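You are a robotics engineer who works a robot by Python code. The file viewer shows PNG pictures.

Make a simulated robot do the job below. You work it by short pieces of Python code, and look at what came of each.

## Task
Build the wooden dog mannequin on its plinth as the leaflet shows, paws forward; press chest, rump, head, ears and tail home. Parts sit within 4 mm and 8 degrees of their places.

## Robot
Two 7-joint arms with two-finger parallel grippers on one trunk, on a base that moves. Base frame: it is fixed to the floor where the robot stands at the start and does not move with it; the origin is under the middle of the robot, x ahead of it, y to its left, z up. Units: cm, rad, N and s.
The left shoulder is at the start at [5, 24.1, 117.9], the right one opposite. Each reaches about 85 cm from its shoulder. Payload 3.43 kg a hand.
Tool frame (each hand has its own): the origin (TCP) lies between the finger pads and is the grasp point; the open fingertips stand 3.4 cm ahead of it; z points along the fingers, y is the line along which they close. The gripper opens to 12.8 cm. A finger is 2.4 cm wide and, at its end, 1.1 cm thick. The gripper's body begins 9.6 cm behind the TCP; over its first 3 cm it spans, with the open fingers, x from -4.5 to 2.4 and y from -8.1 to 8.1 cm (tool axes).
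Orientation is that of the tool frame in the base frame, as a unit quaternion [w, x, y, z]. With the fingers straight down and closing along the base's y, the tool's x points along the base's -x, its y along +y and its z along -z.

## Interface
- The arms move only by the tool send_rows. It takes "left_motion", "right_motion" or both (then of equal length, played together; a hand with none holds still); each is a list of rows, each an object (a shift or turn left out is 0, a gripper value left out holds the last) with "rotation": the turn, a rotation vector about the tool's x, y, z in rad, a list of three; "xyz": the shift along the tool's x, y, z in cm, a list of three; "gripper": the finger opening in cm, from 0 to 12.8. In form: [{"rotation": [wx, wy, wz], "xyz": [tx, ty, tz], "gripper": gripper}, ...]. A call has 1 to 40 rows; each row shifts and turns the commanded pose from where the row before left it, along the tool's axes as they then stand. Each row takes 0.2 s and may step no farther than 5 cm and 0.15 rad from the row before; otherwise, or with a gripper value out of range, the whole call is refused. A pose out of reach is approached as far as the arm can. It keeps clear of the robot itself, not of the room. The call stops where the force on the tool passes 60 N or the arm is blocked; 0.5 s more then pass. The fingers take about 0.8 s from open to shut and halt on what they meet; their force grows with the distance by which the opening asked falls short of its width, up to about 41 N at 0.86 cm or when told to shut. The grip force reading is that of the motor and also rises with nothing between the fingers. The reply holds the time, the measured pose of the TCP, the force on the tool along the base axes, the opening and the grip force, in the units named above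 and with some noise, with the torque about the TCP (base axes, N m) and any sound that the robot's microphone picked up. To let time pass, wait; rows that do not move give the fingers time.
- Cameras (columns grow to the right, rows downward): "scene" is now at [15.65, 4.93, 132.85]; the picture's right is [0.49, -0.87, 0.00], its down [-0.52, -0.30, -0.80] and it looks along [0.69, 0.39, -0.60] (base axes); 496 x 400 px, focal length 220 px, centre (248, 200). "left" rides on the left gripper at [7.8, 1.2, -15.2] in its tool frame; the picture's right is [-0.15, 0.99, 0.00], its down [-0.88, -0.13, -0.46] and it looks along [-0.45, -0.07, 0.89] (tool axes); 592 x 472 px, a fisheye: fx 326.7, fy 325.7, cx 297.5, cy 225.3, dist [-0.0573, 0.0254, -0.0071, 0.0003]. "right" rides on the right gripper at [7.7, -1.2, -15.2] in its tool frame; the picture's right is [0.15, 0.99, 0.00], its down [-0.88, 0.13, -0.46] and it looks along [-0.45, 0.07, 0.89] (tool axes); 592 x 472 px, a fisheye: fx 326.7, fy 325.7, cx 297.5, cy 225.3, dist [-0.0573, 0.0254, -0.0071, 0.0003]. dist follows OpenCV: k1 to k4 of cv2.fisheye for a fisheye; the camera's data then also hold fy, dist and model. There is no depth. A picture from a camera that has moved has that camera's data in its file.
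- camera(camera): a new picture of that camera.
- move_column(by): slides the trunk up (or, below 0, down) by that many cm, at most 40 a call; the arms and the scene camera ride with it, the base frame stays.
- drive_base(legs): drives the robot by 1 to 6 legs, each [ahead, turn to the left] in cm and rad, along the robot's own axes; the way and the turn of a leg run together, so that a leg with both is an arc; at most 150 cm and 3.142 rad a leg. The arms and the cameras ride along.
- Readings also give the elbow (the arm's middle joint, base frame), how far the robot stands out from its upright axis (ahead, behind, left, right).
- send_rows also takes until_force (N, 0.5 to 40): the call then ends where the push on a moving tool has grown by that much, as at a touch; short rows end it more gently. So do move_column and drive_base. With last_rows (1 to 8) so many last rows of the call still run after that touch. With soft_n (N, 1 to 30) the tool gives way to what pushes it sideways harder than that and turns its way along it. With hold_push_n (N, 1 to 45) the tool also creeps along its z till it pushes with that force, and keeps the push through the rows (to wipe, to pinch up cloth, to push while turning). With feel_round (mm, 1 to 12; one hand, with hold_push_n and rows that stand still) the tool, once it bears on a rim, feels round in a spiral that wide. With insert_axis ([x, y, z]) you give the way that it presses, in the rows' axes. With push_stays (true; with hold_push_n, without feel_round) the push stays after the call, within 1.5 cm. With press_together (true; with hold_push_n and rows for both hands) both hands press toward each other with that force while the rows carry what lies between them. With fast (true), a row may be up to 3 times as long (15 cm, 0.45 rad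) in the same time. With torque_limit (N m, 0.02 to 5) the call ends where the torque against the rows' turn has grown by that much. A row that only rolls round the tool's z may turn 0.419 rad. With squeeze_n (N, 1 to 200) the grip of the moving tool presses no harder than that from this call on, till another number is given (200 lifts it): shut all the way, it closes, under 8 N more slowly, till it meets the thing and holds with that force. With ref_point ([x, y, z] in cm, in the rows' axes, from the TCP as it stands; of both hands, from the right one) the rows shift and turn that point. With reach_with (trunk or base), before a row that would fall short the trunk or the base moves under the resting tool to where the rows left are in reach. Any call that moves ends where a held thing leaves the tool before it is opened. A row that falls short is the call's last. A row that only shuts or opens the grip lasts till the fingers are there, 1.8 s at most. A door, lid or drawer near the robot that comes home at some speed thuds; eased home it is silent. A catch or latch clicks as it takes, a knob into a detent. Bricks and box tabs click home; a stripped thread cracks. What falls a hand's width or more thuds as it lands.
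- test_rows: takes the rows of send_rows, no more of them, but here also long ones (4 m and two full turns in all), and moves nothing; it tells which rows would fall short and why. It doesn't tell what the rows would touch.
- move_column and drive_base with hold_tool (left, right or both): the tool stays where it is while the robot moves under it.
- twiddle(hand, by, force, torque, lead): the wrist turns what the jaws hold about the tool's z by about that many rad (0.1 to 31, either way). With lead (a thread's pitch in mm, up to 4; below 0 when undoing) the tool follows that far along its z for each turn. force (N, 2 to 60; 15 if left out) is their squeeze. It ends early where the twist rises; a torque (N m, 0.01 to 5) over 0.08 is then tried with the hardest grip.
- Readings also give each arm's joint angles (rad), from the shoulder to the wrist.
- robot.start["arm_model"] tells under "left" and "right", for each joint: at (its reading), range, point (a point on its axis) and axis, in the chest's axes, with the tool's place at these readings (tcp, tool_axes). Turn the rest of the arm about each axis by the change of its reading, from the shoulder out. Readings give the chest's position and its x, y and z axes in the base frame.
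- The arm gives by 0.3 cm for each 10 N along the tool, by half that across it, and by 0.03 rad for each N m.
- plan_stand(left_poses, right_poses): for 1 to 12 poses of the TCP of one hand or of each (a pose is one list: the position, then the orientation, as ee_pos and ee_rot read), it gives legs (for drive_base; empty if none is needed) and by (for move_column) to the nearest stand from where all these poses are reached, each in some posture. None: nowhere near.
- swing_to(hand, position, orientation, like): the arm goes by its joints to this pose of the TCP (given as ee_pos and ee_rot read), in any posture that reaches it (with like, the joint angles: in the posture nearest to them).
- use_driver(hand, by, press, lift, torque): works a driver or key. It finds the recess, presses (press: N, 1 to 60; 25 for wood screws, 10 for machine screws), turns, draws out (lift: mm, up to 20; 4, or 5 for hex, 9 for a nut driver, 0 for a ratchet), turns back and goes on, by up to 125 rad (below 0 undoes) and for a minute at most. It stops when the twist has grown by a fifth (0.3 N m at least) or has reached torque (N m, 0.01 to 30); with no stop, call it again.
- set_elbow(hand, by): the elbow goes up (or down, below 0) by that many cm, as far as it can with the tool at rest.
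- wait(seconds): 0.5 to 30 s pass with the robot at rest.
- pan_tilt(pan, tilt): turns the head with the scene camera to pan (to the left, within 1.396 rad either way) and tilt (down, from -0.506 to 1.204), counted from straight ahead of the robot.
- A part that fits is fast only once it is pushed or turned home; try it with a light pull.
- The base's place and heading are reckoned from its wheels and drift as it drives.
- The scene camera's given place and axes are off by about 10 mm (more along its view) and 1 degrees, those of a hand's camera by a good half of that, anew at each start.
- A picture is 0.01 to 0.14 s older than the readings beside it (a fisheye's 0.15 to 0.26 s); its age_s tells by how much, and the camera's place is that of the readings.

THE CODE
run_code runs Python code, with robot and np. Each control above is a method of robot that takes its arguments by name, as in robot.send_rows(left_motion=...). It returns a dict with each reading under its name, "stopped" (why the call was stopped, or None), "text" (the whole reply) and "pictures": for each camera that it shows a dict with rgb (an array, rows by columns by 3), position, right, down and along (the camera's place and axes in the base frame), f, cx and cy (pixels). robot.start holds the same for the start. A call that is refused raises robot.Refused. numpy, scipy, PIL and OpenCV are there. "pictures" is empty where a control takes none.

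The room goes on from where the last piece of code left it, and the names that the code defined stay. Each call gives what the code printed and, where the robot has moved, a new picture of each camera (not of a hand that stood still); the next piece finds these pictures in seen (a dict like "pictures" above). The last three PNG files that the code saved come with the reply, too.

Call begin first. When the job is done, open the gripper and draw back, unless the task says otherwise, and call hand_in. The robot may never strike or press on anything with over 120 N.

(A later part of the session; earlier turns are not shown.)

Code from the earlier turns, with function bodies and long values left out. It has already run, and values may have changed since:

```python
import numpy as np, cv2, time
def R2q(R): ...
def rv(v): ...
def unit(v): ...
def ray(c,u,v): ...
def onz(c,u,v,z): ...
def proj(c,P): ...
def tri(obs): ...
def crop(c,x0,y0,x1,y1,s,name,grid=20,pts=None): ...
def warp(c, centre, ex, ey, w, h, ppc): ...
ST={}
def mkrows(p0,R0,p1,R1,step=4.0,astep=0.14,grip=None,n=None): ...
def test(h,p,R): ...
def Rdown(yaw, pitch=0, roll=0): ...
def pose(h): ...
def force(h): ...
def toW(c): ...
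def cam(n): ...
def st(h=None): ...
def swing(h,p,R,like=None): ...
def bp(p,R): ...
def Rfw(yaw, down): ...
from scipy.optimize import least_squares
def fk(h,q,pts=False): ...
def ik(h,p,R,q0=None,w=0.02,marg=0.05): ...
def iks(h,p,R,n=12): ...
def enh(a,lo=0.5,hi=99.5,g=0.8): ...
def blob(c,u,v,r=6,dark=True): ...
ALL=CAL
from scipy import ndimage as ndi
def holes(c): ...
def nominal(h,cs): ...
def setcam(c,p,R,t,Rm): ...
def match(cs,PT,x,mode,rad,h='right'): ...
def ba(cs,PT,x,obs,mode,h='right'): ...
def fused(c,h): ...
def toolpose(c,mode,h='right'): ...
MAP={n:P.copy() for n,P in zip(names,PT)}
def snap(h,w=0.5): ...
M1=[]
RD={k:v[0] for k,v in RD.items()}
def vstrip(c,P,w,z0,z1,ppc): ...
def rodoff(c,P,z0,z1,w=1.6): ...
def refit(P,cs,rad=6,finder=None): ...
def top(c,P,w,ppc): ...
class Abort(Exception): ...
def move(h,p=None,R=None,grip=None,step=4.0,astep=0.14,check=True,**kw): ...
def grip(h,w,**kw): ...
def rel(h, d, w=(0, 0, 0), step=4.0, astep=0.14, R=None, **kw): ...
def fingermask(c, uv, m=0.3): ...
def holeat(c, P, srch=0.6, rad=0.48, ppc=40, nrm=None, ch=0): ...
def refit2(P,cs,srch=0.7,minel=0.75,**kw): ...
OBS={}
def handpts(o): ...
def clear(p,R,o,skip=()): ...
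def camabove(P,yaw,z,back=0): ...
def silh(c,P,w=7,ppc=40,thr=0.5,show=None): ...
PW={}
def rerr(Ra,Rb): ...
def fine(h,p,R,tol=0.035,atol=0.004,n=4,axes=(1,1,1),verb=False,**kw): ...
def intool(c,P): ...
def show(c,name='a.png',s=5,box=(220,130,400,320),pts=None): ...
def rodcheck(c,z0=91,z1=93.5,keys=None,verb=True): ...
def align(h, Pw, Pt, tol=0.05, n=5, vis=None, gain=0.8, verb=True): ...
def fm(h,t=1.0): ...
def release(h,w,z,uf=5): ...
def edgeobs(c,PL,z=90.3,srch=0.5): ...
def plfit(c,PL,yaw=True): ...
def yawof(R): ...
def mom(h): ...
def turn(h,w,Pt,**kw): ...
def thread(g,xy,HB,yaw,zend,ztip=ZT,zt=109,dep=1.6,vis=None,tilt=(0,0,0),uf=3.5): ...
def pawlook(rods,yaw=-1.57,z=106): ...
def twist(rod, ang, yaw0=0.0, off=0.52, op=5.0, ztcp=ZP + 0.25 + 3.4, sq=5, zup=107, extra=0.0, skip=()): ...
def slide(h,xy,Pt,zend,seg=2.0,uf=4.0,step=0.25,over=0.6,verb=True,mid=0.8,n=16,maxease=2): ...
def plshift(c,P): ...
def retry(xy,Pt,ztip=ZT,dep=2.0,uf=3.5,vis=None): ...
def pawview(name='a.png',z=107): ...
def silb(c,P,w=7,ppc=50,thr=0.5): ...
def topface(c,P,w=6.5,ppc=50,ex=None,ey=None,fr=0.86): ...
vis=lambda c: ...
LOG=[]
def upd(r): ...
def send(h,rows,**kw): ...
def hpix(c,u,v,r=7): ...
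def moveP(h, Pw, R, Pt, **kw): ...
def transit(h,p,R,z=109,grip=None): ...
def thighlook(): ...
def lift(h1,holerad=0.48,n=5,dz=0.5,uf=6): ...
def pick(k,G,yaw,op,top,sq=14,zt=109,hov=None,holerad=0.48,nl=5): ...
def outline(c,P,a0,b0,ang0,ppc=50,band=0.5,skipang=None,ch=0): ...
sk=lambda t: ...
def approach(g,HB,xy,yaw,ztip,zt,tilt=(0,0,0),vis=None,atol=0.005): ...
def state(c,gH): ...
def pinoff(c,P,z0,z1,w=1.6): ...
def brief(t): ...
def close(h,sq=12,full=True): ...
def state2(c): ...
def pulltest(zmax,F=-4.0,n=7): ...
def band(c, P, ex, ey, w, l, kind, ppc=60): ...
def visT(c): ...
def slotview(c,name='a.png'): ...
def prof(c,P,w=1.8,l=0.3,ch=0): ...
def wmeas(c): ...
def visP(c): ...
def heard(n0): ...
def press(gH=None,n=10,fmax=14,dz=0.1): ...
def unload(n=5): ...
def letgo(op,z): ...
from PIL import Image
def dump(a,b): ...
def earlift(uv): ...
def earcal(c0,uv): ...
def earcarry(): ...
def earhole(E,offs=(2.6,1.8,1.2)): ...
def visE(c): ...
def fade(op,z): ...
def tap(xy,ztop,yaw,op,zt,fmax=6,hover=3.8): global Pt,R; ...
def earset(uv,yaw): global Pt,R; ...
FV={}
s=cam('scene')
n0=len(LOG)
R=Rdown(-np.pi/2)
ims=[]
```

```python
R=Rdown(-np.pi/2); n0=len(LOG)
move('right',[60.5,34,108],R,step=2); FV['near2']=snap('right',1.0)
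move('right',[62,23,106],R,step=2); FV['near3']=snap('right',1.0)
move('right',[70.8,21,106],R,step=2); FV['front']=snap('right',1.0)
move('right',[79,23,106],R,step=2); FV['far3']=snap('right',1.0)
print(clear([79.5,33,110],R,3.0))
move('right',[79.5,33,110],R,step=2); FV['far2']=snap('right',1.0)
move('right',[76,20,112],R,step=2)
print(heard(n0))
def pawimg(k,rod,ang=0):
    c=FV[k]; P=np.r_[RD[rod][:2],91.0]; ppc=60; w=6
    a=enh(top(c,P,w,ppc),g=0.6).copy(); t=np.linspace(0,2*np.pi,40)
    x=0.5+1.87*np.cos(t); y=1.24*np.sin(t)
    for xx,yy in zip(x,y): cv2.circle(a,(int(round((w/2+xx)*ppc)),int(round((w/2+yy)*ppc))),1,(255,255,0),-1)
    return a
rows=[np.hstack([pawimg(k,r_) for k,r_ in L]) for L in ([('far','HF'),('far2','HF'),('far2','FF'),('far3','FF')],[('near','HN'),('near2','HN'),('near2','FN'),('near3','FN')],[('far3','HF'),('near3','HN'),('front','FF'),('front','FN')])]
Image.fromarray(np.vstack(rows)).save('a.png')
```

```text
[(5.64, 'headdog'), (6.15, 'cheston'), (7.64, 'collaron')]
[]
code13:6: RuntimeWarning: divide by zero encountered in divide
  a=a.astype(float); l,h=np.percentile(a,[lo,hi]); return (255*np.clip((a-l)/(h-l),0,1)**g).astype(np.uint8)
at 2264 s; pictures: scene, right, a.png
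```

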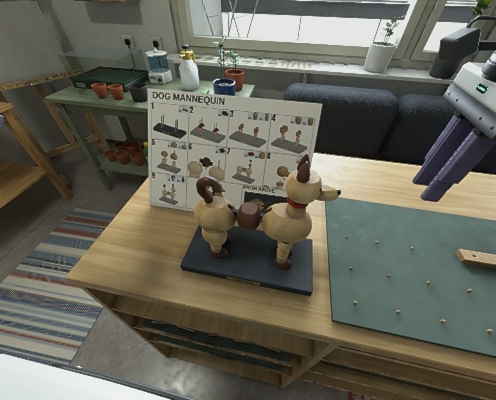

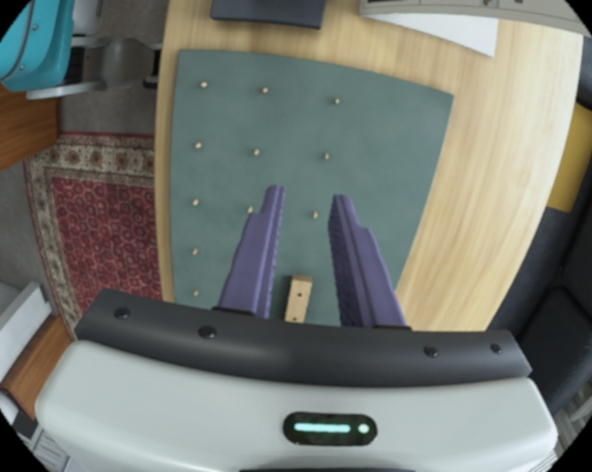

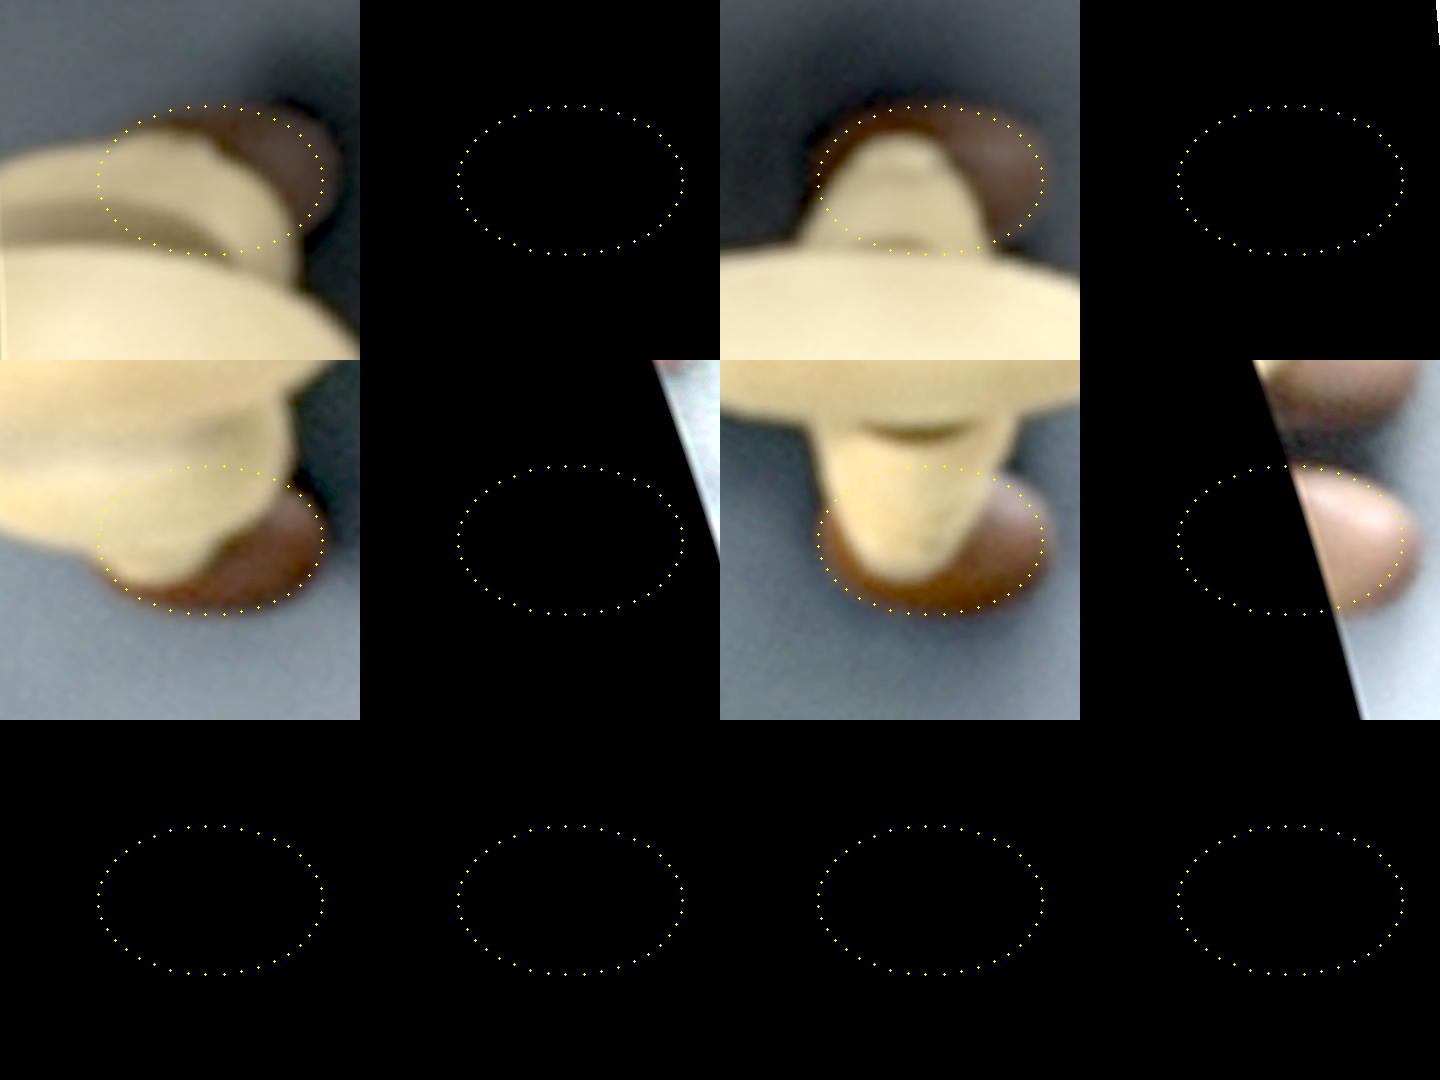

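```python
R=Rdown(-np.pi/2); n0=len(LOG)
OBS['ears']=[(70.45,41.2,0.9,116.8),(68.3,41.2,0.9,116.8)]
for p in ([79.8,47,108],[79.8,52,108],[60.5,47,107],[60.5,50,107]): print(p,clear(p,R,3.0))
move('right',[79.8,30,122],R,step=2.5); move('right',[79.8,48,122],R,step=2.5); move('right',[79.8,48,108],R,step=1.5,until_force=3); FV['farh']=snap('right',1.0)
move('right',[79.8,51,108],R,step=1.5,until_force=3); FV['farh2']=snap('right',1.0)
move('right',[79.8,48,108],R,step=1.5); move('right',[79.8,48,123],R,step=2.5); move('right',[60.5,47.5,123],R,step=3); move('right',[60.5,47.5,107],R,step=1.5,until_force=3); FV['nearh']=snap('right',1.0)
move('right',[58,47.5,105],R,step=1.5,until_force=3); FV['nearh2']=snap('right',1.0)
move('right',[58,47.5,123],R,step=2.5); print(heard(n0))
def pawimg(k,rod,ang=0):
    c=FV[k]; P=np.r_[RD[rod][:2],91.0]; ppc=80; w=6
    a=enh(top(c,P,w,ppc),g=0.6).copy(); t=np.linspace(0,2*np.pi,40)
    x=0.58+1.95*np.cos(t); y=1.25*np.sin(t)
    for xx,yy in zip(x,y): cv2.circle(a,(int(round((w/2+xx)*ppc)),int(round((w/2+yy)*ppc))),1,(255,255,0),-1)
    return a
rows=[np.hstack([pawimg(k,r_) for k,r_ in L]) for L in ([('farh','HF'),('farh2','HF'),('far2','FF')],[('nearh','HN'),('nearh2','HN'),('near2','FN')])]
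Image.fromarray(np.vstack(rows)).save('a.png')
```

```text
[79.8, 47, 108] [(0.9, 'ears'), (3.9, 'headdog'), (4.12, 'leaflet')]
[79.8, 52, 108] [(4.12, 'leaflet'), (4.42, 'rumpon'), (4.48, 'headdog')]
[60.5, 47, 107] [(0.43, 'ears'), (2.9, 'headdog'), (3.22, 'cheston')]
[60.5, 50, 107] [(2.9, 'headdog'), (3.37, 'waiston'), (3.41, 'ears')]
Traceback (most recent call last):
  File "code172", line 4, in <module>
    move('right',[79.8,30,122],R,step=2.5); move('right',[79.8,48,122],R,step=2.5); move('right',[79.8,48,108],R,step=1.5,until_force=3); FV['farh']=snap('right',1.0)
                                            ~~~~^^^^^^^^^^^^^^^^^^^^^^^^^^^^^^^^^^
  File "code27", line 11, in move
    if 'fall short' in t: raise Abort(t)
                          ^^^^^^^^^^^^^^
Abort: right hand would fall short: row 5 (row 5: the arm would meet the robot's body; short by 3.8 cm and 0.0 rad; no clear posture reaches the last pose from here; it does with the base 10.0 cm ahead and 0.0 to the left; it does with the tool turned by [0.227, -0.14, 0.0] rad about the base axes; with reach_with the robot looks for a place from which the rows are in reach)
at 2266 s; pictures: scene, right
```

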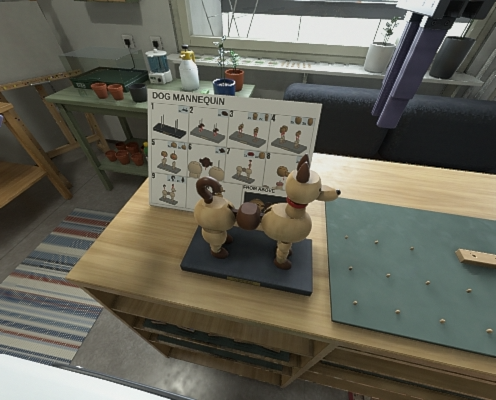

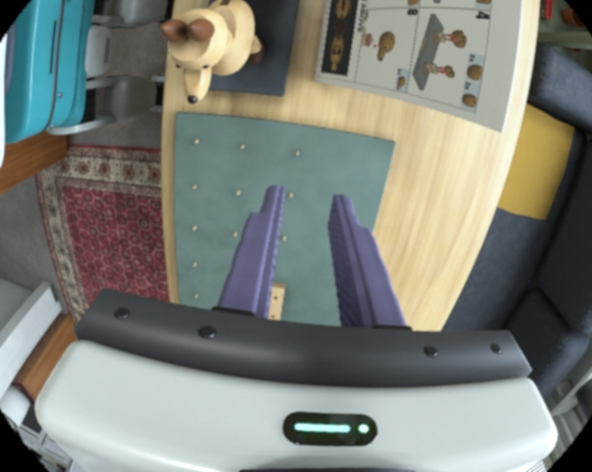

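```python
n0=len(LOG); grip('right',0,squeeze_n=10)
R=Rdown(-np.pi)
for p in ([74,49,112],): print(p,clear(p,R,0))
transit('right',[74,36,124],R,124)
def ok_(p,R):
    p0,R0=pose('right'); return 'fall short' not in robot.test_rows(right_motion=mkrows(p0,R0,np.array(p,float),R,4,0.14))['text']
for v_ in (49,47.5,46):
    if ok_([74.5,v_,124],R): break
print(v_,clear([74.5,v_,112],R,0)); move('right',[74.5,v_,124],R,step=2.5); move('right',[74.5,v_,112],R,step=1.2,until_force=3); FV['farh']=snap('right',1.0); FV['farh2']=snap('right',0.5)
move('right',[74.5,v_,124],R,step=2); R=Rdown(0); transit('right',[66,44,124],R,124); move('right',[64.5,50,124],R); print(clear([64.5,50,111],R,0))
move('right',[64.5,50,111],R,step=1.2,until_force=3); FV['nearh']=snap('right',1.0); FV['nearh2']=snap('right',0.5)
move('right',[64.5,50,124],R,step=2); print(heard(n0))
def pawimg(k,rod,ang=0):
    c=FV[k]; P=np.r_[RD[rod][:2],91.0]; ppc=80; w=6
    a=enh(top(c,P,w,ppc),g=0.6).copy(); t=np.linspace(0,2*np.pi,40)
    x=0.58+1.95*np.cos(t); y=1.25*np.sin(t)
    for xx,yy in zip(x,y): cv2.circle(a,(int(round((w/2+xx)*ppc)),int(round((w/2+yy)*ppc))),1,(255,255,0),-1)
    return a
rows=[np.hstack([pawimg(k,r_) for k,r_ in L]) for L in ([('farh','HF'),('farh','FF'),('far2','FF')],[('nearh','HN'),('nearh','FN'),('near2','FN')])]
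Image.fromarray(np.vstack(rows)).save('a.png')
```

```text
[74, 49, 112] [(3.05, 'cheston'), (3.85, 'rumpon'), (3.9, 'waiston')]
49 [(3.05, 'cheston'), (3.85, 'rumpon'), (3.9, 'waiston')]
Traceback (most recent call last):
  File "code173", line 10, in <module>
    move('right',[74.5,v_,124],R,step=2); R=Rdown(0); transit('right',[66,44,124],R,124); move('right',[64.5,50,124],R); print(clear([64.5,50,111],R,0))
    ~~~~^^^^^^^^^^^^^^^^^^^^^^^^^^^^^^^^
  File "code27", line 11, in move
    if 'fall short' in t: raise Abort(t)
                          ^^^^^^^^^^^^^^
Abort: right hand would fall short: row 4 (row 4: the arm would meet the robot's body; short by 0.5 cm and 0.0 rad; no clear posture reaches the last pose from here; it does with the base 10.0 cm ahead and 0.0 to the left; it does with the tool turned by [0.262, 0.07, 0.0] rad about the base axes; with reach_with the robot looks for a place from which the rows are in reach)
at 2281 s; pictures: scene, right
```

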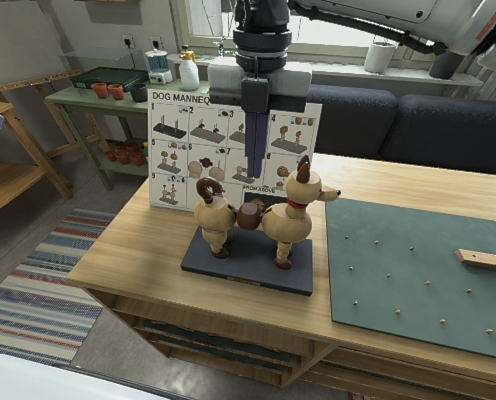

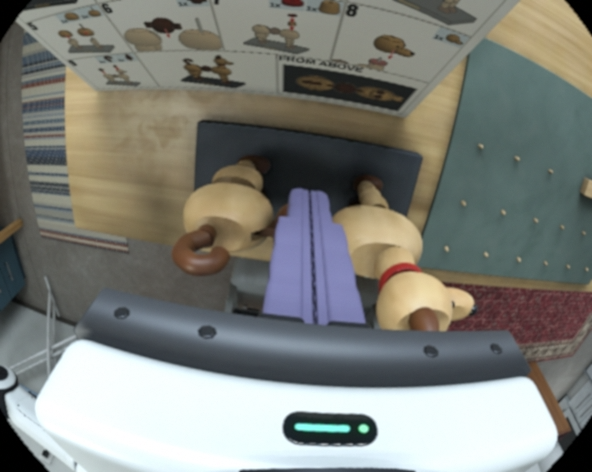

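```python
n0=len(LOG); R=Rdown(-np.pi)
move('right',[74.0,48.5,118],R,step=1.5); move('right',[72,47,124],R,step=1.5)
R=Rdown(0); transit('right',[65,45,124],R,124); move('right',[64.5,49.5,123],R); print(clear([64.5,49.5,111],R,0))
move('right',[64.5,49.5,111],R,step=1.2,until_force=3); FV['nearh']=snap('right',1.0); FV['nearh2']=snap('right',0.5)
move('right',[64.5,49,123],R,step=2); print(heard(n0))
def pawimg(k,rod,ang=0):
    c=FV[k]; P=np.r_[RD[rod][:2],91.0]; ppc=80; w=6
    a=enh(top(c,P,w,ppc),g=0.6).copy(); t=np.linspace(0,2*np.pi,40)
    x=0.58+1.95*np.cos(t); y=1.25*np.sin(t)
    for xx,yy in zip(x,y): cv2.circle(a,(int(round((w/2+xx)*ppc)),int(round((w/2+yy)*ppc))),1,(255,255,0),-1)
    return a
rows=[np.hstack([pawimg(k,r_) for k,r_ in L]) for L in ([('farh','HF'),('farh','FF'),('far2','FF')],[('nearh','HN'),('nearh','FN'),('near2','FN')])]
Image.fromarray(np.vstack(rows)).save('a.png')
```

```text
[(2.85, 'rumpon'), (2.9, 'waiston'), (3.24, 'cheston')]
[]
at 2299 s; pictures: scene, right, a.png
```

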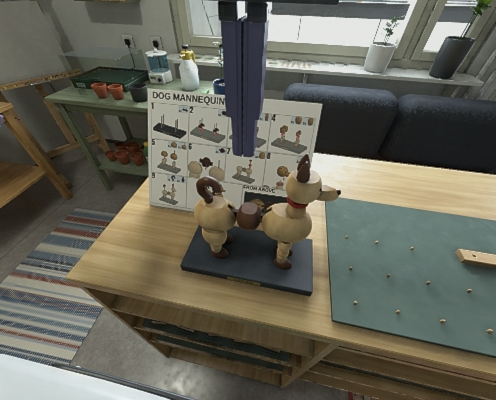

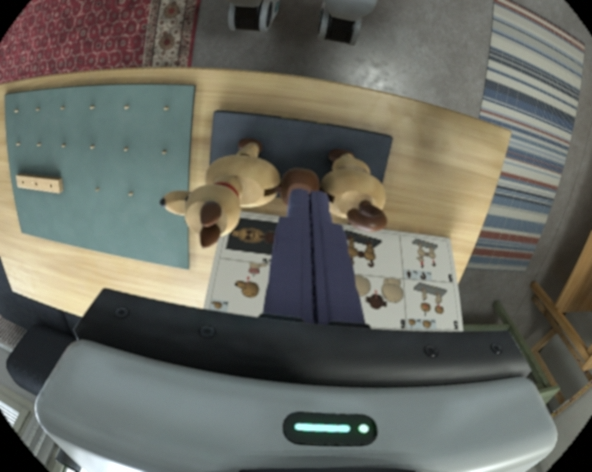

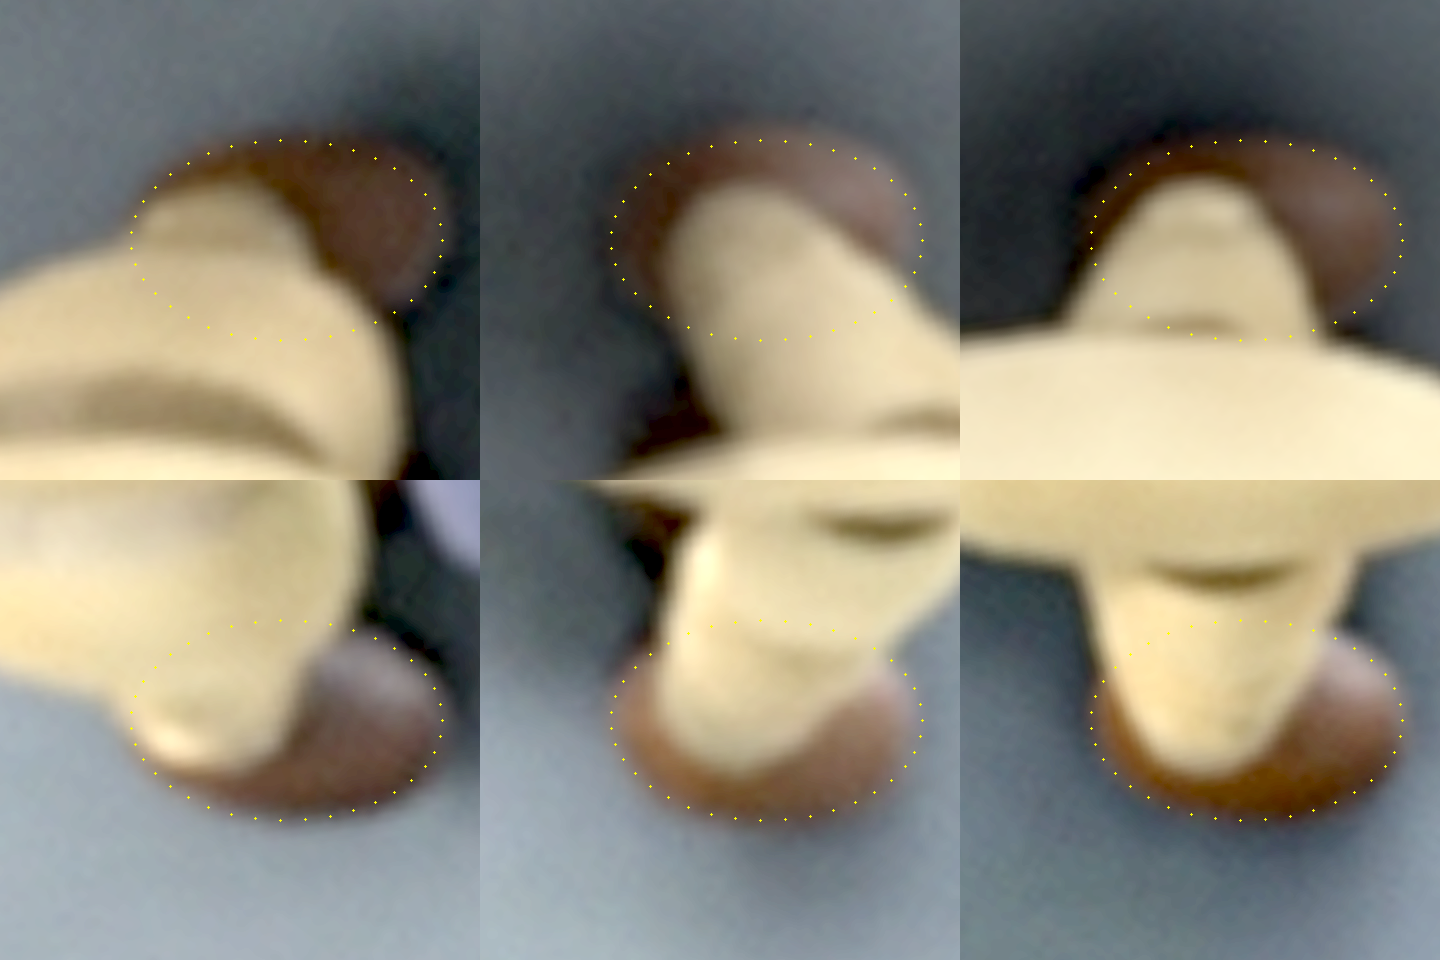

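```python
def pawfit(k,rod,cz=1.0):
    c=FV[k]; P=np.r_[RD[rod][:2],91.0]; ppc=80; w=7
    a=top(c,P,w,ppc).astype(float); a=ndi.gaussian_filter(a,(3,3,0))
    f=(a[...,0]-a[...,2])/(a.sum(2)/3+20); lum=a[...,1]
    d=P-c['position']; t=np.array([-d[1],-d[0]])/abs(d[2])
    pts=[]
    lumleg=np.percentile(lum,97)
    for th in np.linspace(0,2*np.pi,72,endpoint=False):
        p=np.array([0.58+1.95*np.cos(th),1.25*np.sin(th)]); n=unit(np.array([np.cos(th)/1.95,np.sin(th)/1.25])); ss=np.linspace(-0.5,0.6,45)
        Q=(p+ss[:,None]*n+w/2)*ppc-0.5
        F_=ndi.map_coordinates(f,[Q[:,1],Q[:,0]],order=1); L_=ndi.map_coordinates(lum,[Q[:,1],Q[:,0]],order=1); A_=ndi.map_coordinates(a[...,0]-a[...,1],[Q[:,1],Q[:,0]],order=1)
        if L_[:30].max()>0.62*lumleg and (A_[:8]/L_[:8]).mean()<0.2: continue
        if F_[-6:].mean()>0.02 or F_[:10].max()-F_[-6:].mean()<0.08: continue
        if (A_[6:16]/(L_[6:16]+10)).mean()<0.12: continue
        g=-np.gradient(F_); wt=np.clip(g-0.5*g.max(),0,None); pts.append(p+n*(wt*ss).sum()/wt.sum())
    pts=np.array(pts)
    def res(x):
        Rm=np.array([[np.cos(x[2]),-np.sin(x[2])],[np.sin(x[2]),np.cos(x[2])]])
        C_=Rm@np.diag([1.95**2,1.25**2])@Rm.T+cz**2*np.outer(t,t); q=pts-(x[:2]+Rm@[0.58,0]); Ci=np.linalg.inv(C_)
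        m=np.sqrt(np.einsum('ij,jk,ik->i',q,Ci,q)); return np.r_[(m-1)*m/np.linalg.norm(q@Ci,axis=1)-x[3],0.3*x[:2],0.5*x[3]]
    s_=least_squares(res,np.zeros(4),loss='soft_l1',f_scale=0.04); cov=np.linalg.inv(s_.jac.T@s_.jac)*np.mean(s_.fun**2)*3
    print(k,rod,len(pts),'shift',s_.x[:2].round(2),'deg',np.degrees(s_.x[2]).round(1),'+-',np.degrees(cov[2,2]**.5).round(1),'grow',s_.x[3].round(2),'rms',np.std(s_.fun).round(3))
    im=enh(a,g=0.6).copy()
    for q in pts: cv2.circle(im,tuple(int(v) for v in (q+w/2)*ppc),2,(255,255,0),-1)
    return cv2.resize(im,(350,350))
L=[('far','HF'),('farh','HF'),('farh2','HF'),('farh','FF'),('near','HN'),('nearh','HN'),('nearh2','HN'),('nearh','FN'),('far2','FF'),('far','FF'),('near2','FN'),('near','FN')]
ims=[pawfit(*x) for x in L]
Image.fromarray(np.vstack([np.hstack(ims[i:i+4]) for i in (0,4,8)])).save('a.png')
```

```text
far HF 36 shift [0.01 0.27] deg -12.9 +- 8.9 grow 0.1 rms 0.063
farh HF 45 shift [-0.08  0.12] deg -10.1 +- 5.3 grow 0.06 rms 0.066
farh2 HF 44 shift [-0.06  0.11] deg -9.9 +- 4.8 grow 0.06 rms 0.053
farh FF 47 shift [-0.08 -0.06] deg -11.8 +- 4.0 grow -0.09 rms 0.086
near HN 35 shift [-0.14 -0.16] deg 2.5 +- 2.5 grow 0.05 rms 0.023
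nearh HN 30 shift [ 0.02 -0.15] deg 4.9 +- 4.0 grow 0.01 rms 0.032
nearh2 HN 28 shift [ 0.03 -0.15] deg 3.7 +- 4.8 grow 0.02 rms 0.038
nearh FN 49 shift [-0.04 -0.03] deg 7.1 +- 1.8 grow -0.09 rms 0.041
far2 FF 48 shift [-0.1   0.07] deg -6.9 +- 1.9 grow 0.01 rms 0.035
far FF 42 shift [-0.06 -0.06] deg -5.3 +- 1.9 grow -0.09 rms 0.033
near2 FN 46 shift [ 0.04 -0.07] deg 3.9 +- 1.2 grow -0.01 rms 0.026
near FN 39 shift [-0.15  0.08] deg 4.4 +- 1.6 grow -0.14 rms 0.027
at 2299 s; pictures: a.png
```

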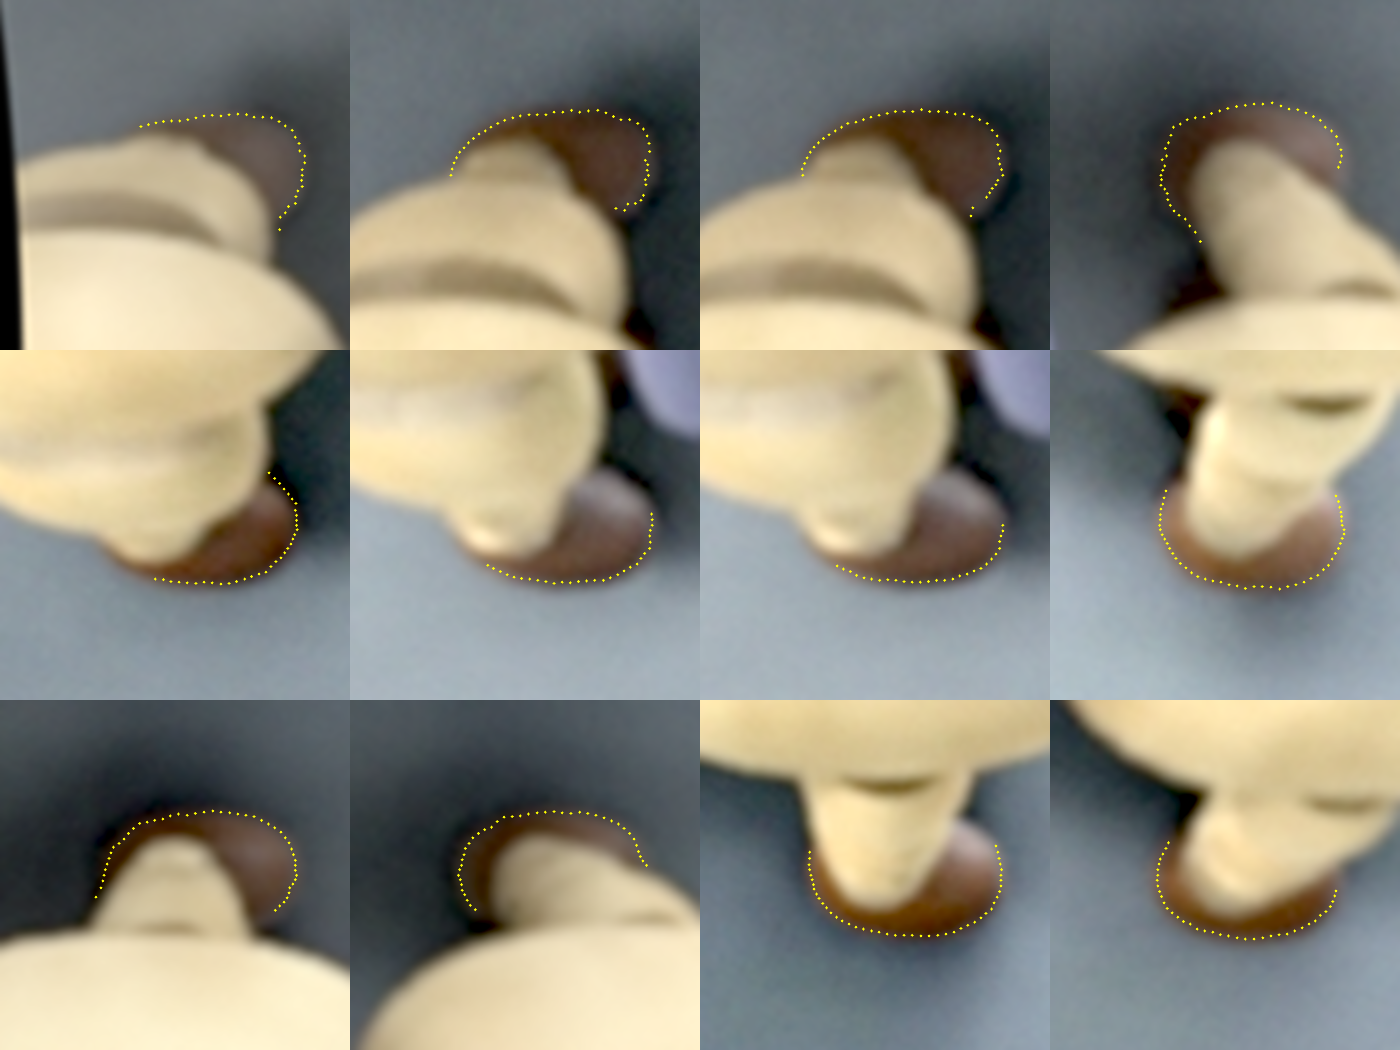

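```python
def iscam(x): return isinstance(x,dict) and 'rgb' in x and 'position' in x
for k,x in list(globals().items()):
    if k.startswith('_') or k in('seen',): continue
    it=[(k,x)] if iscam(x) else [(f'{k}[{a!r}]',b) for a,b in (x.items() if isinstance(x,dict) else enumerate(x) if isinstance(x,(list,tuple)) else []) if iscam(b)]
    for nm_,c_ in it:
        p=c_['position']
        if 55<p[0]<85 and 35<p[1]<70 and c_['rgb'].shape[1]==592: print(nm_,np.round(p,1),end='; ')
```

```text
LF[0] [ 68.7  65.7 121. ]; LF[1] [ 68.7  57.1 121. ]; LF[2] [ 68.6  47.6 120.6]; c [ 58.9  50.1 128.4]; LG[0] [ 71.4  46.7 120.9]; LG[1] [ 71.4  60.8 120.7]; LG[2] [ 71.9  68.9 120.9]; cs[0] [ 67.9  61.1 130.1]; cs[1] [ 68.1  61.5 127.7]; cs[2] [ 70.1  62.1 127.7]; cs[3] [ 65.9  62.2 127.9]; cs[4] [ 68.1  63.  127.7]; PV[1] [ 61.8  40.6 123.8]; PV[2] [ 62.1  48.8 124. ]; PV[3] [ 61.8  55.4 124. ]; PV[6] [ 60.5  52.1 123.8]; PV[7] [ 66.6  58.  123.9]; PV[8] [ 66.3  44.3 123.7]; PV[9] [ 69.   50.5 124. ]; PV[10] [ 70.1  51.3 123.8]; c_ [ 71.9  68.9 120.9]; cA [ 67.9  61.1 130.1]; DV[0] [ 69.5  48.7 130.8]; DV[1] [ 69.5  49.  127.8]; DV[2] [ 69.3  54.9 128.1]; DV[3] [ 69.4  41.5 131.9]; NV[0] [ 68.1  46.3 132.9]; NV[1] [ 61.2  39.5 131.8]; NV[2] [ 60.3  45.8 131.9]; NV[3] [ 74.2  47.6 131.8]; NV[4] [ 77.1  42.4 131.8]; NV[5] [ 75.7  36.5 131.9]; cP [ 67.9  49.2 130.3]; EV[0] [ 69.6  41.3 133.9]; EV[1] [ 69.3  44.  134.9]; EV[2] [ 67.   41.1 134.8]; EV[3] [ 77.4  42.4 135.4]; EV[4] [ 67.8  49.1 135.4]; EV[5] [ 61.3  39.9 135.5]; TV['top'] [ 69.3  56.3 132.4]; FV['top'] [ 69.6  44.3 139. ]; FV['ears'] [ 69.3  41.1 139.5]; FV['far'] [ 78.2  49.8 128.5]; FV['near'] [ 58.9  50.1 128.4]; FV['near2'] [ 59.3  42.  124.2]; FV['far2'] [ 78.2  41.2 125.8]; FV['farh'] [ 82.6  50.4 127.8]; FV['farh2']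 [ 82.6  50.4 127.8]; FV['nearh'] [ 56.4  48.2 126.8]; FV['nearh2'] [ 56.4  48.2 126.8];
at 2299 s; pictures: none, as the robot has not moved
```

```python
print(type(PW), PW if not isinstance(PW,dict) else {k:(np.round(v,2) if isinstance(v,np.ndarray) else type(v)) for k,v in PW.items()})
print({k:np.round(v,1) for k,v in MAP.items()} if isinstance(MAP,dict) else np.round(MAP,1))
allc=[]
for k,x in list(globals().items()):
    if k.startswith('_') or k in('seen',): continue
    it=[(k,x)] if iscam(x) else [(f'{k}[{a!r}]',b) for a,b in (x.items() if isinstance(x,dict) else enumerate(x) if isinstance(x,(list,tuple)) else []) if iscam(b)]
    for nm_,c_ in it:
        if c_['rgb'].shape[1]==592 and c_['position'][1]<35: print(nm_,np.round(c_['position'],0),end='; ')
```

```text
<class 'dict'> {'paw4': <class 'dict'>, 'paw3': <class 'dict'>, 'paw2': <class 'dict'>, 'paw1': <class 'dict'>}
{'hockA': array([ 63.9, -14.9,  91.8]), 'neck': array([63.7, -6.8, 91.4]), 'thighA': array([67.2,  5.6, 93.4]), 'upA': array([62.8, 10.6, 92.1]), 'shinB': array([63. , 26.2, 93.2]), 'thighB': array([70.5, 26.1, 93.4]), 'upB': array([ 70.1, -12.8,  92.1]), 'shinA': array([70.2,  2.7, 93.2]), 'rump': array([73.4, 16.3, 94. ]), 'collar': array([83.9,  5.8, 89.7]), 'hockB': array([77.9, 24.1, 91.8]), 'paw1': array([87.8, 26.7, 90.4]), 'paw2': array([89.6,  6.6, 90.5]), 'paw3': array([77.5,  6.6, 90.4]), 'paw4': array([71.3, -8.1, 90.5]), 'earh1': array([ 85.9, -10.4,  93.2]), 'earh2': array([ 83.8, -10.3,  93.3])}
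S0['right'] [ 29.   5. 130.]; S0['left'] [ 16.  30. 133.]; SV[0] [ 60.  19. 123.]; SV[1] [ 72.  18. 123.]; SV[2] [ 72.   7. 123.]; SV[3] [ 68.  -4. 123.]; SV[4] [ 58.  -4. 123.]; SV[5] [ 60.   7. 123.]; CAL[0] [ 64.   7. 121.]; CAL[1] [ 66.   3. 121.]; CAL[2] [ 67.   3. 121.]; CAL[3] [ 67.   3. 121.]; CAL[4] [ 66.   3. 121.]; CAL[5] [ 69.   1. 122.]; CAL[6] [ 61.   7. 119.]; CAL[7] [ 63.  11. 117.]; CAL[8] [ 67.   5. 125.]; CAL[9] [ 63.   7. 123.]; CAL[10] [ 59.  10. 125.]; CAL[11] [ 62.  10. 116.]; CAL[12] [ 58.  -1. 118.]; CAL[13] [ 58.   9. 117.]; CAL[14] [ 58.  21. 117.]; CAL[15] [ 64.   7. 131.]; CAL[16] [ 66.  13. 123.]; CAL[17] [ 70.  14. 121.]; CAL[18] [ 74.  15. 123.]; CAL[19] [ 76.   9. 123.]; CAL[20] [ 74.  17. 121.]; CAL[21] [ 74.   3. 121.]; CAL[22] [ 69.   9. 125.]; CAL[23] [ 68.  15. 123.]; CAL[24] [ 67.  21. 119.]; CAL[25] [ 64.  15. 123.]; ALL[0] [ 64.   7. 121.]; ALL[1] [ 66.   3. 121.]; ALL[2] [ 67.   3. 121.]; ALL[3] [ 67.   3. 121.]; ALL[4] [ 66.   3. 121.]; ALL[5] [ 69.   1. 122.]; ALL[6] [ 61.   7. 119.]; ALL[7] [ 63.  11. 117.]; ALL[8] [ 67.   5. 125.]; ALL[9] [ 63.   7. 123.]; ALL[10] [ 59.  10. 125.]; ALL[11] [ 62.  10. 116.]; ALL[12] [ 58.  -1. 118.]; ALL[13] [ 58.   9. 117.]; ALL[14] [ 58.  21. 117.]; ALL[15] [ 64.   7. 131.]; ALL[16] [ 66.  13. 123.]; ALL[17] [ 70.  14. 121.]; ALL[18] [ 74.  15. 123.]; ALL[19] [ 76.   9. 123.]; ALL[20] [ 74.  17. 121.]; ALL[21] [ 74.   3. 121.]; ALL[22] [ 69.   9. 125.]; ALL[23] [ 68.  15. 123.]; ALL[24] [ 67.  21. 119.]; ALL[25] [ 64.  15. 123.]; M1[0] [ 59.   5. 120.]; M1[1] [ 67.   5. 120.]; M1[2] [ 76.   2. 122.]; M1[3] [ 76.  10. 122.]; M1[4] [ 76.  18. 124.]; M1[5] [ 66.  20. 122.]; M1[6] [ 58.  21. 120.]; M1[7] [ 58.  11. 120.]; M1[8] [ 66.  11. 120.]; M1[9] [ 71.  -8. 119.]; M1[10] [ 77.   6. 119.]; M1[11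] [ 90.   6. 119.]; M1[12] [ 88.  26. 120.]; M1[13] [ 63.  27. 118.]; M1[14] [ 70.  26. 121.]; M1[15] [ 78.  24. 122.]; M1[16] [ 63.  11. 118.]; M1[17] [ 63.   3. 118.]; M1[18] [ 70.   3. 118.]; M1[19] [ 64.  -7. 118.]; M1[20] [ 64. -15. 118.]; M1[21] [ 70. -13. 118.]; M1[22] [ 75.  16. 118.]; M1[23] [ 86.  17. 123.]; M1[24] [ 87.  -2. 119.]; M1[25] [ 85. -12. 119.]; PV[0] [ 58.  32. 124.]; OB[0] [ 51.  25. 113.]; OB[1] [ 52.  24. 113.]; OB[2] [ 52.  24. 113.]; FC [ 58.  19. 114.]; c1 [ 95.   0. 109.]; c2 [ 95.   0. 110.]; TD['shinB'] [ 63.  27. 118.]; TD['thighB'] [ 70.  26. 121.]; TD['hockB'] [ 78.  24. 122.]; TD['upA'] [ 63.  11. 118.]; TD['thighA'] [ 67.   6. 118.]; TD['shinA'] [ 70.   3. 118.]; TD['neck'] [ 64.  -7. 118.]; TD['hockA'] [ 64. -15. 118.]; TD['upB'] [ 70. -13. 118.]; TD['rump'] [ 75.  16. 118.]; TD['chest'] [ 86.  17. 123.]; TD['waist'] [ 87.  -2. 119.]; TD['head'] [ 85. -12. 119.]; V[0] [ 62.   8. 122.]; V[1] [ 68.   3. 120.]; V[2] [ 55.   5. 120.]; V[3] [ 65.   6. 120.]; V[4] [ 66.  -1. 118.]; cB [ 77. -11. 114.]; cR [ 74.   4. 111.]; cS [ 67.   6. 119.]; cH [ 94.  19. 115.]; c0 [ 95.   0. 109.]; cD [ 73.  -9. 114.]; CV[0] [ 87.  18. 123.]; CV[1] [ 84.  14. 123.]; CV[2] [ 82.  20. 123.]; WV[0] [ 78.  24. 110.]; WV[1] [ 61.   2. 113.]; HV['ear1'] [ 79.  -1. 120.]; HV['ear2'] [ 79.  -7. 120.]; HV['tail'] [ 79. -13. 120.]; HV['head'] [ 85. -11. 120.]; HV['s1'] [ 60.  -2. 113.]; HV['s2'] [ 60.  -4. 112.]; RV['ear1'] [ 79.  -1. 118.]; RV['ear2'] [ 79.  -6. 118.]; RV['tail'] [ 79. -11. 118.]; cT0 [ 77.  -3. 111.]; cC [ 81.  -9. 114.]; cE0 [ 70.  -7. 110.]; FV['near3'] [ 60.  31. 122.]; FV['front'] [ 69.  29. 122.]; FV['far3'] [ 78.  31. 122.];
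at 2299 s; pictures: none, as the robot has not moved
```

```python
print({k:{a:(np.round(b,2) if a!='im' else 0) for a,b in v.items()} for k,v in PW.items()})
cands=M1+ALL
rows=[]; PREF={}
for nm_ in ('paw3','paw4'):
    s_=PW[nm_]; mid=s_['mid']; ax=np.array([np.cos(s_['ang']),np.sin(s_['ang'])])
    if (mid-MAP[nm_][:2])@ax<0: ax=-ax
    ex=np.r_[ax,0]; ey=np.r_[ax[1],-ax[0],0]; P=np.r_[MAP[nm_][:2],89.5]; L=[]
    for c_ in cands:
        d=P-c_['position']; t=np.array([d@ex,d@ey])/abs(d[2]); uv=np.array(proj(c_,[P])).ravel()
        if 25<uv[0]<565 and 25<uv[1]<185: L.append((t,c_))
    PREF[nm_]=(P,ex,ey,L); ims=[]
    for want in ((0,0),(-0.13,0.3),(-0.13,-0.3),(0.2,0.3)):
        t,c_=min(L,key=lambda x:np.linalg.norm(x[0]-want)); print(nm_,want,t.round(2))
        a=enh(warp(c_,P,ex,ey,6,6,60),g=0.6).copy()
        for th in np.linspace(0,2*np.pi,40): cv2.circle(a,(int(round((3+0.58+1.95*np.cos(th))*60)),int(round((3+1.25*np.sin(th))*60))),1,(255,255,0),-1)
        ims.append(a)
    rows.append(np.hstack(ims))
Image.fromarray(np.vstack(rows)).save('a.png')
for k,r_ in (('farh','HF'),('far','HF'),('nearh','HN'),('near','HN')):
    d=np.r_[RD[r_][:2],91]-FV[k]['position']; print(k,np.round(np.array([-d[1],-d[0]])/abs(d[2]),2))
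```

```text
{'paw4': {'c': array([71.71, -7.74]), 'ang': np.float64(-2.38), 'len': np.float64(3.86), 'wid': np.float64(2.38), 'mid': array([71.71, -7.74]), 'im': 0, 'hole': array([71.32, -8.13, 90.46])}, 'paw3': {'c': array([77.28,  6.05]), 'ang': np.float64(1.1), 'len': np.float64(3.78), 'wid': np.float64(2.38), 'mid': array([77.28,  6.06]), 'im': 0, 'hole': array([77.48,  6.52, 90.43])}, 'paw2': {'c': array([89.62,  6.03]), 'ang': np.float64(1.59), 'len': np.float64(3.73), 'wid': np.float64(2.36), 'mid': array([89.62,  6.04]), 'im': 0, 'hole': array([89.58,  6.54, 90.47])}, 'paw1': {'c': array([87.6 , 26.28]), 'ang': np.float64(0.99), 'len': np.float64(3.79), 'wid': np.float64(2.37), 'mid': array([87.6 , 26.28]), 'im': 0, 'hole': array([87.85, 26.71, 90.44])}}
paw3 (0, 0) [-0.  0.]
paw3 (-0.13, 0.3) [-0.12  0.42]
paw3 (-0.13, -0.3) [-0.14 -0.29]
paw3 (0.2, 0.3) [0.18 0.37]
paw4 (0, 0) [-0.01  0.  ]
paw4 (-0.13, 0.3) [-0.12  0.35]
paw4 (-0.13, -0.3) [-0.25 -0.4 ]
paw4 (0.2, 0.3) [0.16 0.22]
farh [-0.14  0.3 ]
far [-0.15  0.18]
nearh [-0.21 -0.31]
near [-0.15 -0.23]
at 2299 s; pictures: a.png
```

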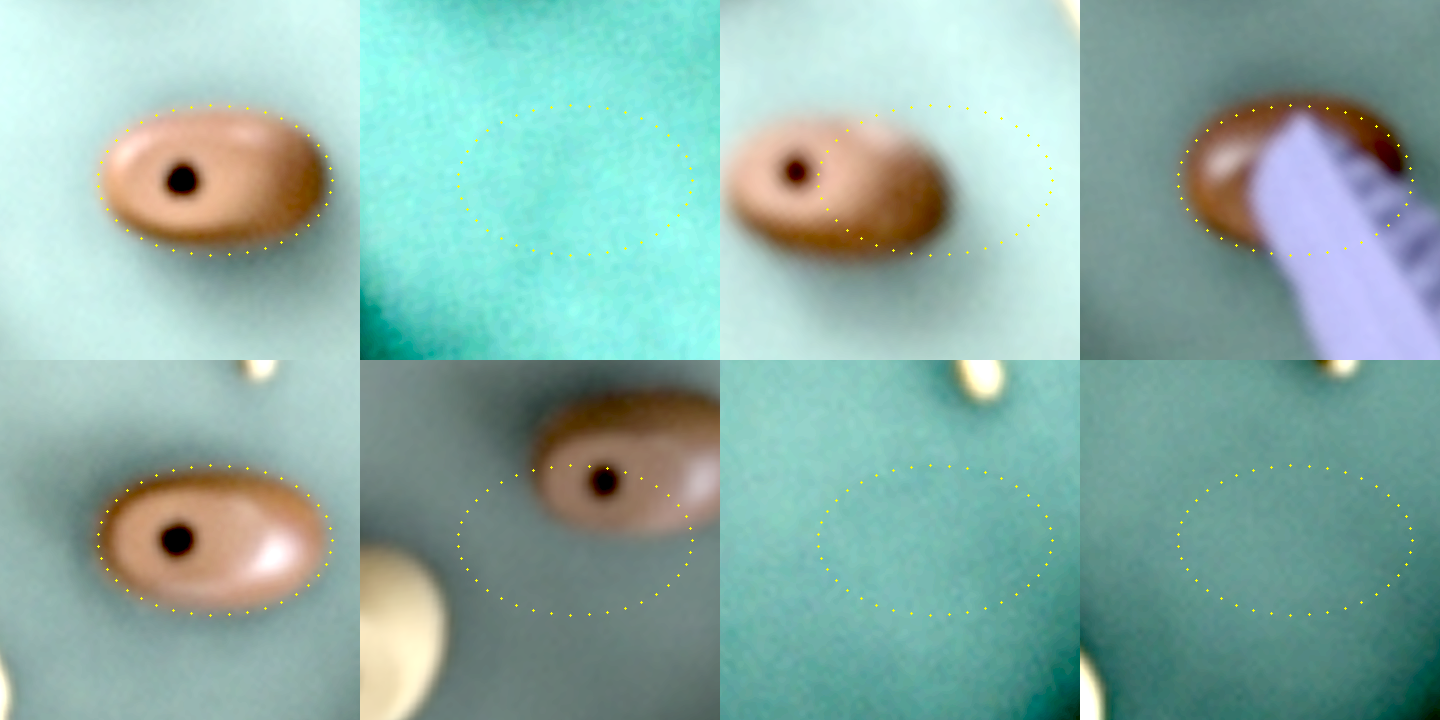

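```python
n0=len(LOG)
for k,yaw,cp in (('nearg',0.65,(63.4,43.8)),('farg',-3.95,(75.5,43.8))):
    p,R=camabove(cp,yaw,112); print(k,p,clear(p,R,0))
    if min(clear(p,R,0))[0]<2: continue
    try:
        if k=='farg': transit('right',[68,45,123],Rdown(-2.0),123); transit('right',[68,45,123],R,123)
        transit('right',p,R,122); move('right',p,R,step=1.2,until_force=3); FV[k]=snap('right',1.0); FV[k+'2']=snap('right',0.5); print(FV[k]['position'])
        move('right',[p[0],p[1],122],R,step=2)
    except Abort as e: print(e)
print(heard(n0))
ims=[]
for k,r_ in (('farg','HF'),('nearg','HN')):
    if k not in FV: continue
    a=0.5*(top(FV[k],np.r_[RD[r_][:2],91.0],7,100).astype(float)+top(FV[k+'2'],np.r_[RD[r_][:2],91.0],7,100)); a=enh(a,g=0.55).copy(); a[350,::4]=(255,255,0); a[::4,350]=(255,255,0); ims.append(a)
Image.fromarray(np.hstack(ims)).save('a.png')
```

```text
nearg [ 69.007  49.884 112.   ] [(2.18, 'taildog'), (3.05, 'cheston'), (3.85, 'rumpon')]
[ 63.502  43.915 128.046]
farg [ 68.825  48.69  112.   ] [(3.05, 'cheston'), (3.2, 'headdog'), (3.32, 'taildog')]
[ 75.441  43.794 127.955]
[]
at 2324 s; pictures: scene, right, a.png
```

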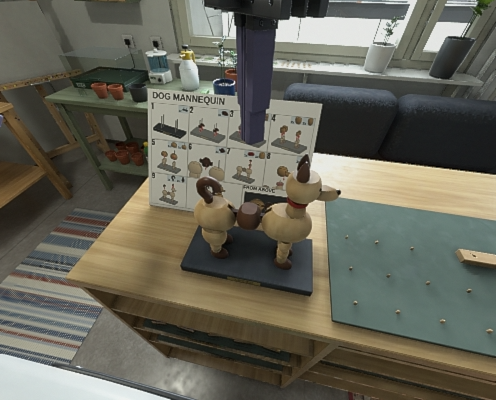

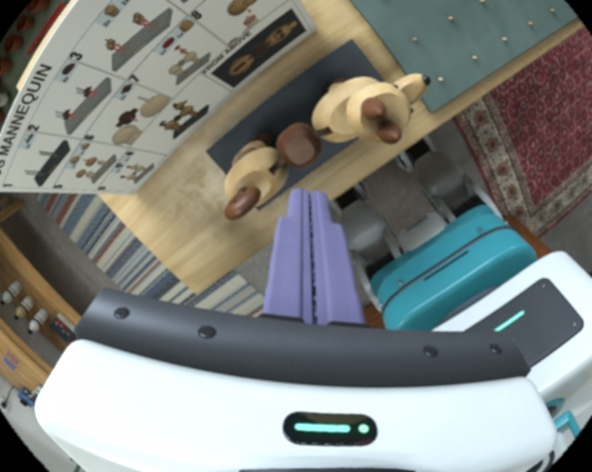

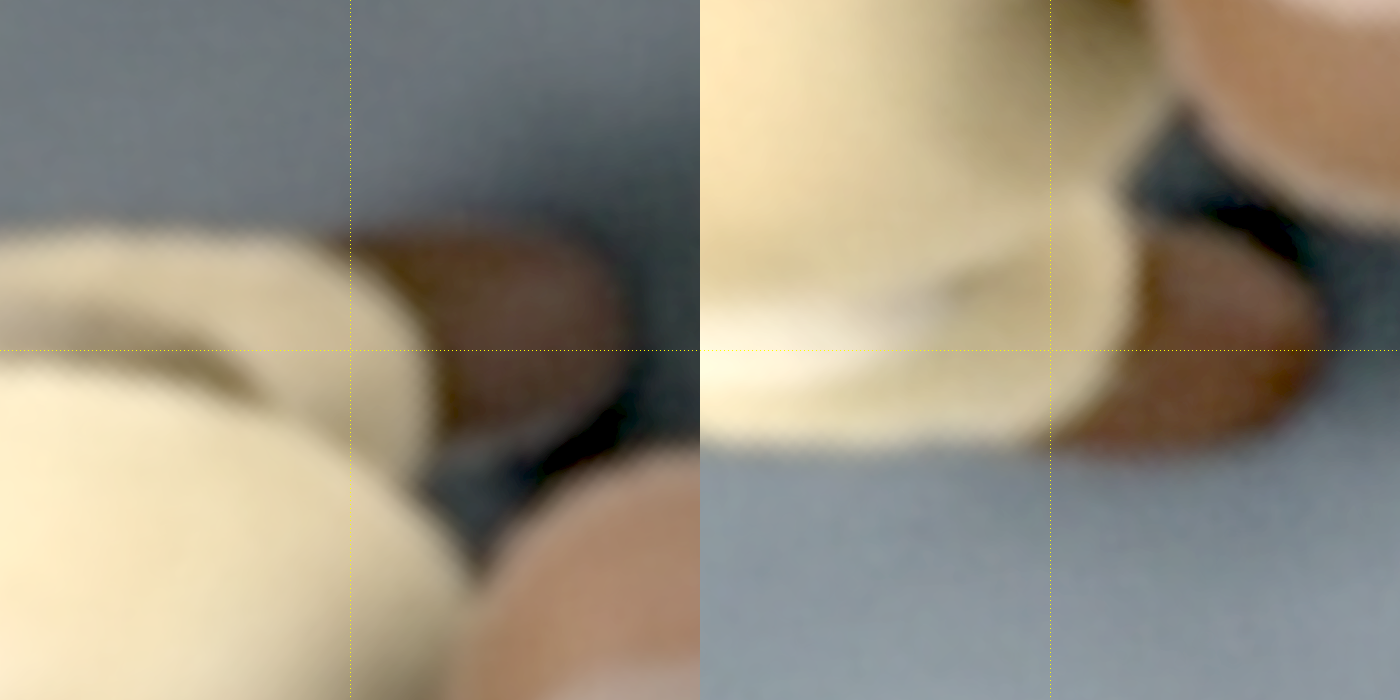

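```python
for k,r_ in (('farg','HF'),('nearg','HN')):
    try: print(k,plshift(FV[k],RD[r_]))
    except Exception as e: print(k,e)
n0=len(LOG)
p,R=pose('right'); move('right',[68,46,124],R,step=1.5)
move('right',[66,22,124],R,step=3); transit('right',[58,12,124],Rdown(-np.pi/2),124)
grip('right',12.8,squeeze_n=200); upd(robot.wait(seconds=3)); print(heard(n0),pose('right')[0],ST['right_opening'],pose('left')[0],ST['left_opening'])
r=robot.pan_tilt(pan=0.25,tilt=0.75); upd(r)
s=cam('scene'); q=np.array(proj(s,[[69.4,48,103]])).ravel().astype(int); show(s,'a.png',s=6,box=(q[0]-95,q[1]-85,q[0]+95,q[1]+95))
print([h for h in heard(694)])
```

```text
farg [ 0.034 -0.094]
nearg [ 0.059 -0.11 ]
[] [ 57.944  12.014 124.11 ] 12.77 [ 61.812  89.696 121.96 ] 12.8
['heard: snap', 'heard: snap', 'heard: pop', 'heard: snap', 'heard: snap, pop', 'heard: snap', 'heard: snap']
at 2337 s; pictures: scene, right, a.png
```

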